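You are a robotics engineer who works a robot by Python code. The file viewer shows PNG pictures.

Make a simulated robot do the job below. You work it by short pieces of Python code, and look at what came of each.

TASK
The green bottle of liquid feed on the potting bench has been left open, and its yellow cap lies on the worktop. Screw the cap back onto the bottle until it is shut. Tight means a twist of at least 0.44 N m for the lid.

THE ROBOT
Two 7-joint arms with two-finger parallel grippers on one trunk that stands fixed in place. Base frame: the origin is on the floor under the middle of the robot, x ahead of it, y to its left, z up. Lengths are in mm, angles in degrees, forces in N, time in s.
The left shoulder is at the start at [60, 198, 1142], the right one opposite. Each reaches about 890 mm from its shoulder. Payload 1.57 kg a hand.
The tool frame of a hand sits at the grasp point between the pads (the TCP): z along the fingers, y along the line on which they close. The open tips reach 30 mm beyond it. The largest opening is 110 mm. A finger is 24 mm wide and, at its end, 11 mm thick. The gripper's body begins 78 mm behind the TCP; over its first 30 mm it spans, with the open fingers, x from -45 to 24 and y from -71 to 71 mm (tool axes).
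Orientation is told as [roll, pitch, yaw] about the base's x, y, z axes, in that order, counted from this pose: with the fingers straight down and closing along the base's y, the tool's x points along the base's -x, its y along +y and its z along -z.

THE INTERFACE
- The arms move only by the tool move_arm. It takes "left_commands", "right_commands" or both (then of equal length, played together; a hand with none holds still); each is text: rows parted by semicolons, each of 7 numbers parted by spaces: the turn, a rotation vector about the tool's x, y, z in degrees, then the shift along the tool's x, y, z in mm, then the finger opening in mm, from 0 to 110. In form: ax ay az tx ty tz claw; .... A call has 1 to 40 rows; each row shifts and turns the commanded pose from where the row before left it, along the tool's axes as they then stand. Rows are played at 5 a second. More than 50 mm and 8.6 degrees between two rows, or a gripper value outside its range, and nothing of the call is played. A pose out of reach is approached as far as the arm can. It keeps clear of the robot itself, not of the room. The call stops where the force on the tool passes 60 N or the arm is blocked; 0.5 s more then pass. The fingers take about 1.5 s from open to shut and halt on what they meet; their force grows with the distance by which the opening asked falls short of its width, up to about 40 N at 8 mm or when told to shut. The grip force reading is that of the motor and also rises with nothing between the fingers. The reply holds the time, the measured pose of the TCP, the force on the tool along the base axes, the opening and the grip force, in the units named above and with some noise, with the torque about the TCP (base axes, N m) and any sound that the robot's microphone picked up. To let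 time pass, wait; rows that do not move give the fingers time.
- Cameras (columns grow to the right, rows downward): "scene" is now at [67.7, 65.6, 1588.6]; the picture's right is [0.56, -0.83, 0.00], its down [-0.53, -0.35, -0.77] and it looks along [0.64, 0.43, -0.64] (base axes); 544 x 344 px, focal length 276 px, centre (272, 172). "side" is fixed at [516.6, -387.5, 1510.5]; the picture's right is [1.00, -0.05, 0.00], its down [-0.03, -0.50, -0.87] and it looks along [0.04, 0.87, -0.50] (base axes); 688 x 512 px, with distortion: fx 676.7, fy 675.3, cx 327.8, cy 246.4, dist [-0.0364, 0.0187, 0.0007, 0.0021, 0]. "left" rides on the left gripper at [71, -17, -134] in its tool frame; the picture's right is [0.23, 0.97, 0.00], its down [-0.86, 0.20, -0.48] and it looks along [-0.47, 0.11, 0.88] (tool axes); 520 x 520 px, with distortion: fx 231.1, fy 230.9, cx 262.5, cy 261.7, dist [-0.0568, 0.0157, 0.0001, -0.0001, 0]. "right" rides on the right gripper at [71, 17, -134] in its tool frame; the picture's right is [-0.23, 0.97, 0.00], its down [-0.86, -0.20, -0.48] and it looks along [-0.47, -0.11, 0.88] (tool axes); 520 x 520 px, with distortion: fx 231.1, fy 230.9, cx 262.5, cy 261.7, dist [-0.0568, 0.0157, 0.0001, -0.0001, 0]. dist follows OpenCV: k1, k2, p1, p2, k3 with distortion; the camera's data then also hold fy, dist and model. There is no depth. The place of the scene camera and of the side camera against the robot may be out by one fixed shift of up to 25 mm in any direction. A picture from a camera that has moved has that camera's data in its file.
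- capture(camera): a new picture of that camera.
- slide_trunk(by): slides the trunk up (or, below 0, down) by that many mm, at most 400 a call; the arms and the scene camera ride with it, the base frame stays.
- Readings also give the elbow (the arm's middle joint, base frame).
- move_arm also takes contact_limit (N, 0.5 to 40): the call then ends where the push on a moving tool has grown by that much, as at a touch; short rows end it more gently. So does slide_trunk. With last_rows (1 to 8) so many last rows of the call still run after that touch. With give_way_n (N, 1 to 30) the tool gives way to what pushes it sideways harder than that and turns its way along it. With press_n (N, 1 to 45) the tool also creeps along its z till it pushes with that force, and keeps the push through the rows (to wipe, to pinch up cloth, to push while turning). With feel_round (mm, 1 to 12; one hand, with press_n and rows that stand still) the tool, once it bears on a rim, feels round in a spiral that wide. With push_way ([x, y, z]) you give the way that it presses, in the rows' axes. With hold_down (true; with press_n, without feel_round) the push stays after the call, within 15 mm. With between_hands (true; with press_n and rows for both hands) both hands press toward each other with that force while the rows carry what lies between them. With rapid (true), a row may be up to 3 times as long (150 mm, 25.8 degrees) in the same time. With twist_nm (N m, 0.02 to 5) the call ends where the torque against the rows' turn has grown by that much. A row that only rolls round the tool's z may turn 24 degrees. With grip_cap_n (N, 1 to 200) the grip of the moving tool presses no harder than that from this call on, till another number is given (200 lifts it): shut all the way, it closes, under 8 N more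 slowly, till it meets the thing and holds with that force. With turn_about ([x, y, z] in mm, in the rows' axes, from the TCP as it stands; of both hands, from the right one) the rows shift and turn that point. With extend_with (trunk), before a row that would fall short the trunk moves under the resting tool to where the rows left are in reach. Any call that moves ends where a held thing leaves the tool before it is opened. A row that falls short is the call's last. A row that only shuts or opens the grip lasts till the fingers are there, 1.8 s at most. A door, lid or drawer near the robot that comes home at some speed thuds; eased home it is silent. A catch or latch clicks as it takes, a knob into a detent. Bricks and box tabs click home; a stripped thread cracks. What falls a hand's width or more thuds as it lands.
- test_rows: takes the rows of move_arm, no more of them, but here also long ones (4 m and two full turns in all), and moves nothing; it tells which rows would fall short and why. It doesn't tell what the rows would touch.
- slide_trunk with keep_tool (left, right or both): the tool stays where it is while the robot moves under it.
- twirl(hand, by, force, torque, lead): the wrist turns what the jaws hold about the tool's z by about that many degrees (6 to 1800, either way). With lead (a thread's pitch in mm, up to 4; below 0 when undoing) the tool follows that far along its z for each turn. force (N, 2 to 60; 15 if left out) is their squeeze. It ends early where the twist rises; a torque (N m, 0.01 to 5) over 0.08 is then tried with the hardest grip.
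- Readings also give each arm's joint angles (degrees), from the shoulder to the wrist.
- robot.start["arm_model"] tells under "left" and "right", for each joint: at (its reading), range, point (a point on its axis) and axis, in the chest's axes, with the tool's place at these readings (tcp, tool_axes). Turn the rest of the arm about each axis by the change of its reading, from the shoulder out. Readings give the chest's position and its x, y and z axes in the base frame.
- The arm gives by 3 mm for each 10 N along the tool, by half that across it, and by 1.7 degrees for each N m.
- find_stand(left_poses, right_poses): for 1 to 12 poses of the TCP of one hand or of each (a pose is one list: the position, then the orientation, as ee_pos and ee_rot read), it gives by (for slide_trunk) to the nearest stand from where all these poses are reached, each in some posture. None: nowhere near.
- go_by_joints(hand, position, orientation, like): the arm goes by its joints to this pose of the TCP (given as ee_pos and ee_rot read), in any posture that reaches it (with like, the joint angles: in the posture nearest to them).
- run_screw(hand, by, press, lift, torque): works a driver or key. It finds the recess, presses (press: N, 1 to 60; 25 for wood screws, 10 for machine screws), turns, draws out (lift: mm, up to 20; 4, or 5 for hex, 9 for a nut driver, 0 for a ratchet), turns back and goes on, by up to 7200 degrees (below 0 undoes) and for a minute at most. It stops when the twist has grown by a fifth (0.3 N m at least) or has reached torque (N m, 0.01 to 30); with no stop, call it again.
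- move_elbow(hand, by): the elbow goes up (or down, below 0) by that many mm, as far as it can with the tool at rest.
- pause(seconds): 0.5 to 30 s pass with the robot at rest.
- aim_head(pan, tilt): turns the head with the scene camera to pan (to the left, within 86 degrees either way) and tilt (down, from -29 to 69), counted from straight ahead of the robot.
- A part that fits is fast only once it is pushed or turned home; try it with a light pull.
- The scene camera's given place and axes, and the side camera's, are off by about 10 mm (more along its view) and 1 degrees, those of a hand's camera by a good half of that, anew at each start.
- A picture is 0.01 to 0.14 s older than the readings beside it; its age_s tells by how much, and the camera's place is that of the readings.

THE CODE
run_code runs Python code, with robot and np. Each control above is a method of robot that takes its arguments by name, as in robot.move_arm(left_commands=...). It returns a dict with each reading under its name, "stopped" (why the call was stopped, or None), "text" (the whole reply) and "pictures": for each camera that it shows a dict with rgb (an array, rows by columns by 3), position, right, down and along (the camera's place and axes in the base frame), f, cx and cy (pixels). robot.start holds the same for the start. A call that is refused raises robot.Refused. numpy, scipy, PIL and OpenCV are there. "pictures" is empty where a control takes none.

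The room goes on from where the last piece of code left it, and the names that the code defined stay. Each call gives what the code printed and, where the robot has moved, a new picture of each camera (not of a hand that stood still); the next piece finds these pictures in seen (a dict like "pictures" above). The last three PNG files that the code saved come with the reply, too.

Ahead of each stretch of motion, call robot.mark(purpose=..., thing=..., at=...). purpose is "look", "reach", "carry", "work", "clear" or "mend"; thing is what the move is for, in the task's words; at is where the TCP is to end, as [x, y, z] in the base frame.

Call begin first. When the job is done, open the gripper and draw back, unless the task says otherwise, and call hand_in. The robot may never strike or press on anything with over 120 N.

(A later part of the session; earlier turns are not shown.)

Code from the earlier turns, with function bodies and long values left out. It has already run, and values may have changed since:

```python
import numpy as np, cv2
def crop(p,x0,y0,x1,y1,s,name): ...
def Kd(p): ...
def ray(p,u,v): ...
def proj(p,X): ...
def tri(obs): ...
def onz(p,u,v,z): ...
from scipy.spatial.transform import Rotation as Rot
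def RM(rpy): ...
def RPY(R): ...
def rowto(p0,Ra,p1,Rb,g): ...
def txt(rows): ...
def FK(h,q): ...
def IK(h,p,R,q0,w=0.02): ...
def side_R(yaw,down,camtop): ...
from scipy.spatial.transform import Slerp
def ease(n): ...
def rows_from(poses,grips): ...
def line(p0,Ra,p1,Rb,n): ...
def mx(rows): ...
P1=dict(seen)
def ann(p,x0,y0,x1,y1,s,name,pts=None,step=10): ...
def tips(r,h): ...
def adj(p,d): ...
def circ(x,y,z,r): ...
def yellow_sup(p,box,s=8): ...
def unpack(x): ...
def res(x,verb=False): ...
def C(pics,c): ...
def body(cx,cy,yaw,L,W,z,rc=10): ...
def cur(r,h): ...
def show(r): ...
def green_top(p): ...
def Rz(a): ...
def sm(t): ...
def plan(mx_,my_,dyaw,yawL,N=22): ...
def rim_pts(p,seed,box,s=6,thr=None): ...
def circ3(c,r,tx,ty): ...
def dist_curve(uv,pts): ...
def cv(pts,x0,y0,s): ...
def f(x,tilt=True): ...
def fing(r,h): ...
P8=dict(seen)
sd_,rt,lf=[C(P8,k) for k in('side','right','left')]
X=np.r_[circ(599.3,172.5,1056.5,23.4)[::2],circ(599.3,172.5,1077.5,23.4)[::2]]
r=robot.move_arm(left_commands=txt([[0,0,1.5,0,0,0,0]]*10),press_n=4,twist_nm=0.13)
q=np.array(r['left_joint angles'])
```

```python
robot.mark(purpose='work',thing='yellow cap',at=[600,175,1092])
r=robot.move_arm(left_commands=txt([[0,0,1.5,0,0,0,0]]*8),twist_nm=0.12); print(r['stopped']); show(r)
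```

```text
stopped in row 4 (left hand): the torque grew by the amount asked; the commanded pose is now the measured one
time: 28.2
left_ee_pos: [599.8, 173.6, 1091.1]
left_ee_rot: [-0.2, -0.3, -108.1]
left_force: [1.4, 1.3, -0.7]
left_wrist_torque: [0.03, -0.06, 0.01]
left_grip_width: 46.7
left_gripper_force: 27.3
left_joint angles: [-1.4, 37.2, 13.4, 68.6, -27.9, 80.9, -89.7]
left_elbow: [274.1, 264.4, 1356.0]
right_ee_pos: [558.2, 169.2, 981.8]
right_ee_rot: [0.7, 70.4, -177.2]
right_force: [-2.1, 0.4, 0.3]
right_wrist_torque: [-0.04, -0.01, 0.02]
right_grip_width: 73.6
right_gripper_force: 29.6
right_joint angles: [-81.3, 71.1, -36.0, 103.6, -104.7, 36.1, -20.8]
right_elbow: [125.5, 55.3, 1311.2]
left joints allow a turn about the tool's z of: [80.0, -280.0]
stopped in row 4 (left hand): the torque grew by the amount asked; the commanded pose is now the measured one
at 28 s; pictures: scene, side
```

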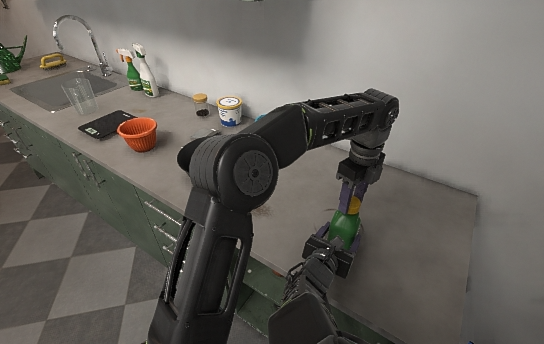

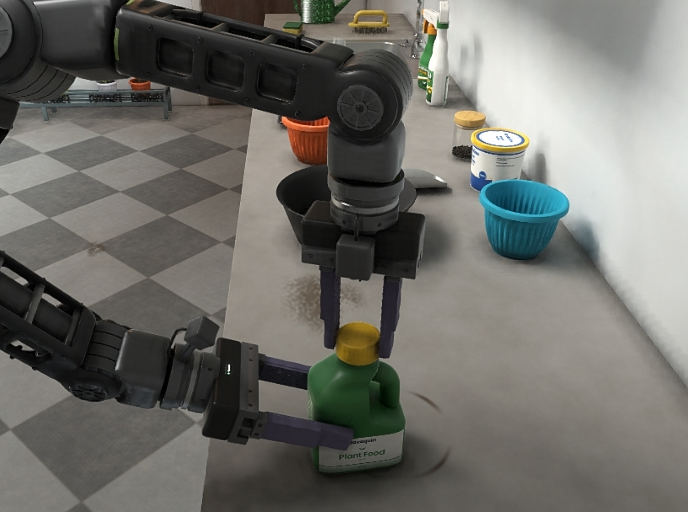

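```python
print(r['text'][-400:])
robot.mark(purpose='work',thing='yellow cap',at=[600,174,1091])
r=robot.move_arm(left_commands=txt([[0,0,1.2,0,0,0,0]]*12),twist_nm=0.6); print(r['stopped']); show(r)
```

```text
20.8]
right_elbow: [125.5, 55.3, 1311.2]
left joints allow a turn about the tool's z of: [80.0, -280.0]
trunk travel left (down, up): [-591.0, -1.0]
chest position: [2.0, 1.2, 1142.9]
chest axes: [[1.0, 0.0, -0.0019], [0.0, 1.0, -0.0012], [0.0019, 0.0012, 1.0]]
head pan, tilt: [33.8, 39.5]
stopped in row 4 (left hand): the torque grew by the amount asked; the commanded pose is now the measured one
stopped in row 4 (left hand): the torque grew by the amount asked; the commanded pose is now the measured one
time: 29.6
left_ee_pos: [599.6, 173.6, 1091.2]
left_ee_rot: [0.1, -0.5, -111.2]
left_force: [1.0, 0.3, -1.2]
left_wrist_torque: [-0.01, -0.03, 0.03]
left_grip_width: 46.7
left_gripper_force: 26.8
left_joint angles: [-2.3, 36.8, 11.6, 68.9, -26.6, 80.3, -93.4]
left_elbow: [272.3, 262.0, 1358.0]
right_ee_pos: [558.2, 169.3, 982.0]
right_ee_rot: [1.3, 70.4, -177.5]
right_force: [-1.9, 0.6, -0.1]
right_wrist_torque: [0.02, 0.03, -0.07]
right_grip_width: 73.6
right_gripper_force: 29.6
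right_joint angles: [-81.2, 71.3, -35.8, 102.7, -101.8, 36.5, -23.3]
right_elbow: [126.7, 51.8, 1311.7]
left joints allow a turn about the tool's z of: [80.0, -270.0]
stopped in row 4 (left hand): the torque grew by the amount asked; the commanded pose is now the measured one
at 30 s; pictures: scene, left, side
```

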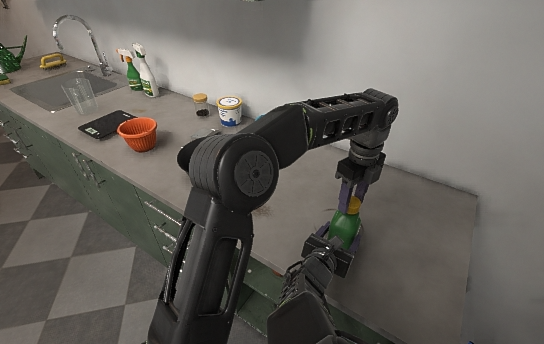

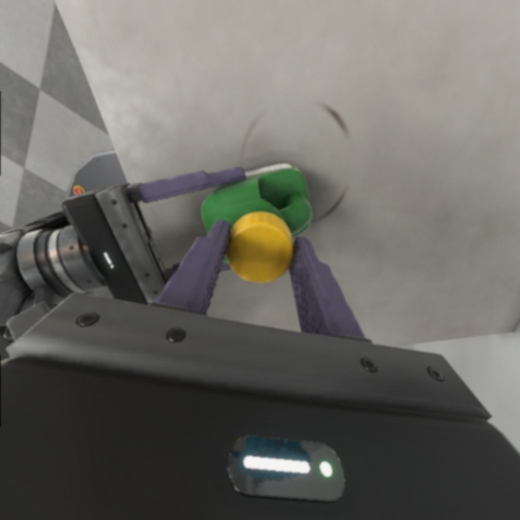

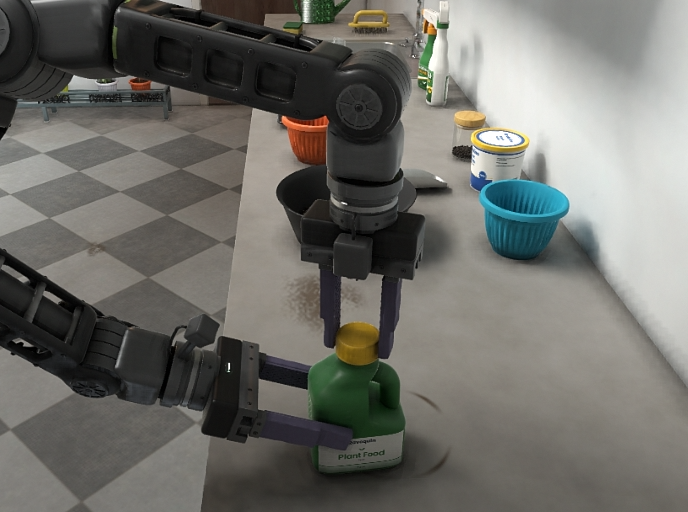

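```python
pL,RL=cur(r,'left')
N=14; PL=[]
goal=np.array([500,320,1165.]); Rgoal=RM([0,0,-75])
sl=Slerp([0,1],Rot.from_matrix([RL,Rgoal]))
for i in range(N+1):
    t=i/N; b=sm((t-0.22)/0.78)
    p=pL+(goal-pL)*b; p[2]=pL[2]+26*sm(t/0.36)+(goal[2]-pL[2]-26)*b; p[0]-=4*sm(t/0.3)*(1-b)
    PL.append((p,sl(b).as_matrix()))
rows=[[0,0,0,0,0,0,72]]+rows_from(PL,[72]*N)
t=robot.test_rows(left_commands=txt(rows))['text'];print(t,mx(rows))
if 'every row' in t:
    robot.mark(purpose='clear',thing='yellow cap',at=[500,320,1165])
    r=robot.move_arm(left_commands=txt(rows)); print(r['stopped']); show(r)
```

```text
every row is in reach (np.float64(5.0), np.float64(24.8))
None
time: 34.3
left_ee_pos: [499.4, 319.6, 1166.5]
left_ee_rot: [0.0, 0.0, -75.2]
left_force: [0.6, -0.1, -0.6]
left_wrist_torque: [-0.01, -0.01, -0.01]
left_grip_width: 72.1
left_gripper_force: 0.0
left_joint angles: [-31.4, 15.3, -42.1, 84.5, -9.8, 80.7, -83.3]
left_elbow: [162.8, 262.5, 1428.2]
right_ee_pos: [558.6, 169.6, 982.0]
right_ee_rot: [1.1, 70.2, -177.7]
right_force: [-0.2, 0.0, -0.7]
right_wrist_torque: [0.08, 0.11, 0.01]
right_grip_width: 73.6
right_gripper_force: 29.5
right_joint angles: [-81.1, 71.1, -35.8, 102.7, -102.0, 36.2, -23.3]
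right_elbow: [128.1, 53.3, 1315.9]
left joints allow a turn about the tool's z of: [90.0, -270.0]
at 34 s; pictures: scene, left, side
```

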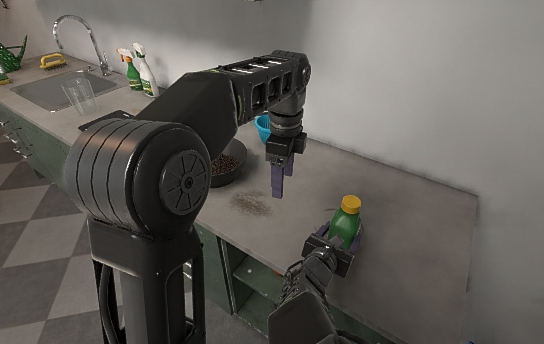

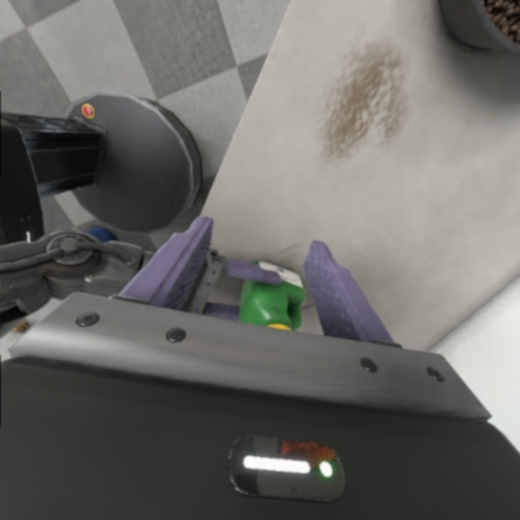

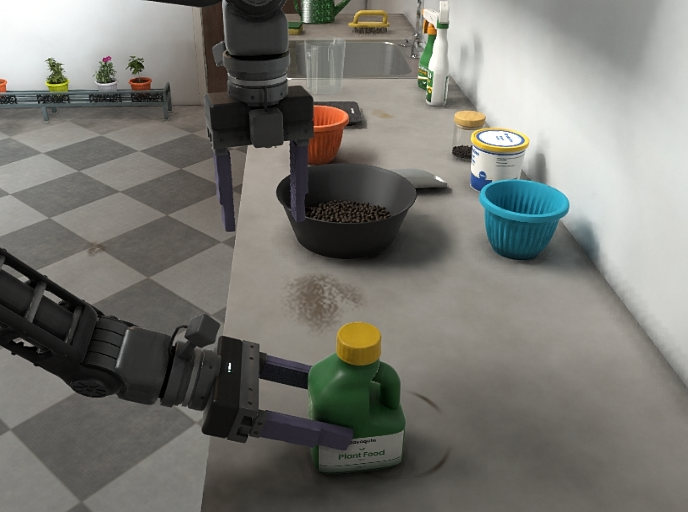

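```python
P9=dict(seen); sd_=C(P9,'side')
def label_yaw(p,u0,u1,v0,v1):
    a=np.asarray(p['rgb']).astype(float); pts=[]
    for u in range(u0,u1):
        col=a[v0:v1,u,0]; thr=0.5*(col[:3].mean()+np.percentile(col,90))
        k=np.argmax(col>thr); pts.append(onz(p,u,v0+k-(col[k]-thr)/(col[k]-col[k-1]),962))
    pts=np.array(pts); return np.degrees(np.arctan(np.polyfit(pts[:,0],pts[:,1],1)[0]))
y_now=label_yaw(sd_,358,390,424,446); y_0=label_yaw(C(P1,'side'),428,460,408,428); print(y_now,y_0)
pR,RR=cur(r,'right'); m0=np.array([599.5,172.5,1063.3]); m1=np.array([688.8,197.5,1063.3]); dy=float(np.clip(y_0-y_now,-16,-8))
N=15;PR=[]
for i in range(N+1):
    t=i/N;a=sm(t);Q=Rz(dy*a);PR.append((m0+(m1-m0)*a+Q@(pR-m0)+[0,0,1.5*sm(t/0.2)*sm((1-t)/0.2)],Q@RR))
rows=rows_from(PR,[0]*N)
t=robot.test_rows(right_commands=txt(rows))['text'];print(t,mx(rows),dy,PR[-1][0])
if 'every row' in t:
    robot.mark(purpose='carry',thing='green bottle',at=[float(v) for v in PR[-1][0].round()])
    r=robot.move_arm(right_commands=txt(rows)); print(r['stopped']); show(r)
```

```text
6.251420345552539 -6.841818667572934
every row is in reach (np.float64(1.3), np.float64(9.6)) -13.093239013125473 [648.3 203.9 982. ]
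None
time: 37.7
left_ee_pos: [499.2, 319.6, 1166.3]
left_ee_rot: [0.0, 0.0, -75.2]
left_force: [0.5, -0.2, -0.6]
left_wrist_torque: [-0.01, -0.01, 0.01]
left_grip_width: 72.1
left_gripper_force: 0.1
left_joint angles: [-31.6, 15.0, -42.1, 84.7, -10.0, 80.6, -83.1]
left_elbow: [164.0, 265.0, 1426.8]
right_ee_pos: [648.6, 203.9, 983.2]
right_ee_rot: [0.9, 70.4, 169.4]
right_force: [-1.0, 0.8, -4.7]
right_wrist_torque: [0.02, 0.18, -0.03]
right_grip_width: 73.6
right_gripper_force: 29.7
right_joint angles: [-64.1, 82.8, -28.1, 65.5, -75.6, 48.0, -57.1]
right_elbow: [210.2, 55.5, 1244.5]
right joints allow a turn about the tool's z of: [250.0, -110.0]
at 38 s; pictures: scene, right, side
```

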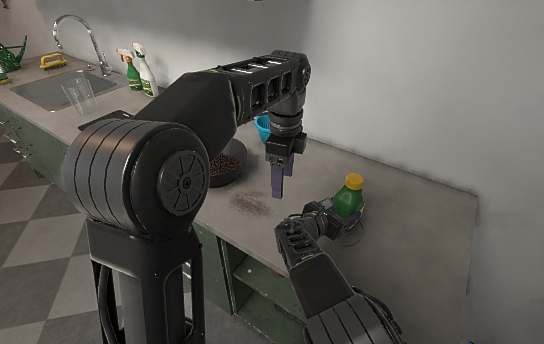

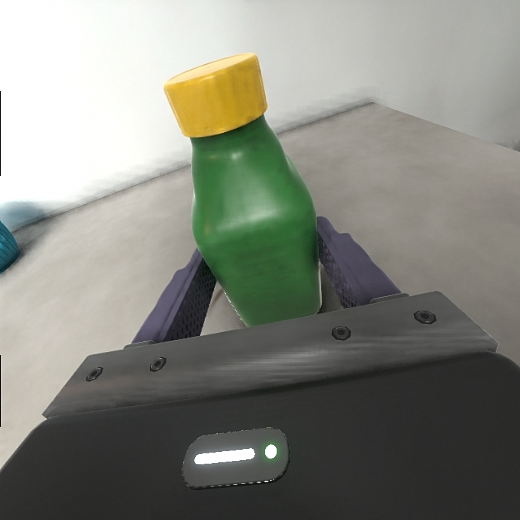

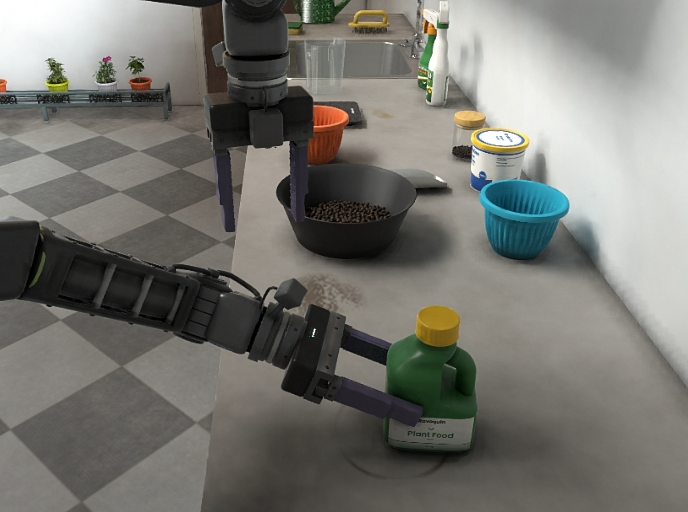

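```python
pR,RR=cur(r,'right')
d=RR.T@np.array([0,0,-2.]); p1=pR+[0,0,-2]
N=12; PR=[]
for i in range(N+1):
    t=i/N;a=sm(t);b=sm((t-0.45)/0.55)
    PR.append((p1-135*a*RR[:,2]+np.array([0,-45,15])*b,Rz(12*b)@RR))
rows=[[0,0,0,*d,0],[0,0,0,0,0,0,110]]+rows_from(PR,[110]*N)
t=robot.test_rows(right_commands=txt(rows))['text'];print(t,mx(rows),PR[-1][0])
if 'every row' in t:
    robot.mark(purpose='clear',thing='green bottle',at=[float(v) for v in PR[-1][0].round()])
    r=robot.move_arm(right_commands=txt(rows)); print(r['stopped']); show(r)
```

```text
every row is in reach (np.float64(2.7), np.float64(17.7)) [ 524.   184.4 1041.5]
None
time: 42.3
left_ee_pos: [499.0, 319.6, 1166.3]
left_ee_rot: [0.0, 0.0, -75.2]
left_force: [-0.1, -0.6, 0.1]
left_wrist_torque: [0.02, 0.02, 0.04]
left_grip_width: 72.1
left_gripper_force: 0.2
left_joint angles: [-31.4, 15.2, -42.1, 84.6, -9.9, 80.6, -83.3]
left_elbow: [164.8, 263.7, 1428.4]
right_ee_pos: [524.5, 185.8, 1040.7]
right_ee_rot: [1.2, 70.3, -178.7]
right_force: [0.2, -0.2, -0.4]
right_wrist_torque: [0.01, 0.01, -0.01]
right_grip_width: 109.7
right_gripper_force: 0.1
right_joint angles: [-84.5, 61.5, -32.7, 104.9, -92.0, 41.0, -37.1]
right_elbow: [109.9, 23.3, 1351.0]
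right joints allow a turn about the tool's z of: [210.0, -130.0]
at 42 s; pictures: scene, right, side
```

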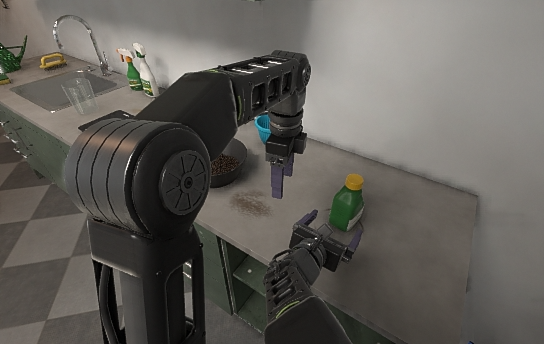

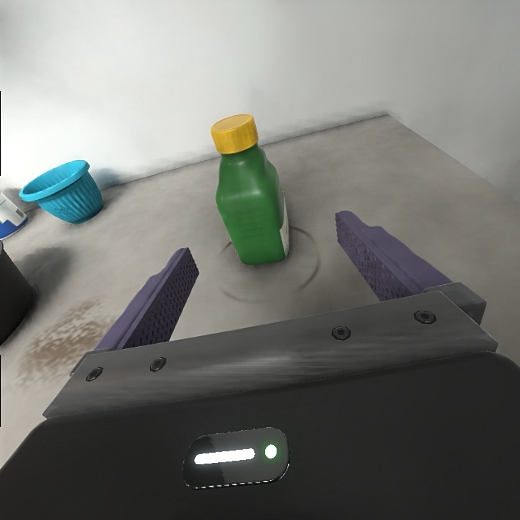

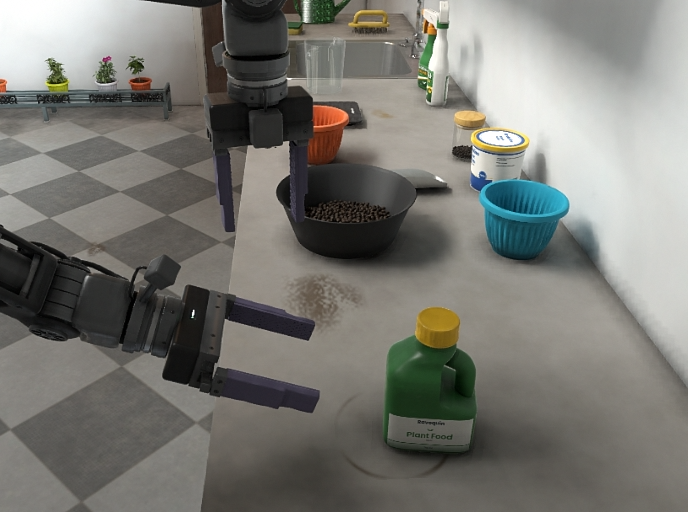

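Request:
hand_in()

```text
Handed in.
```

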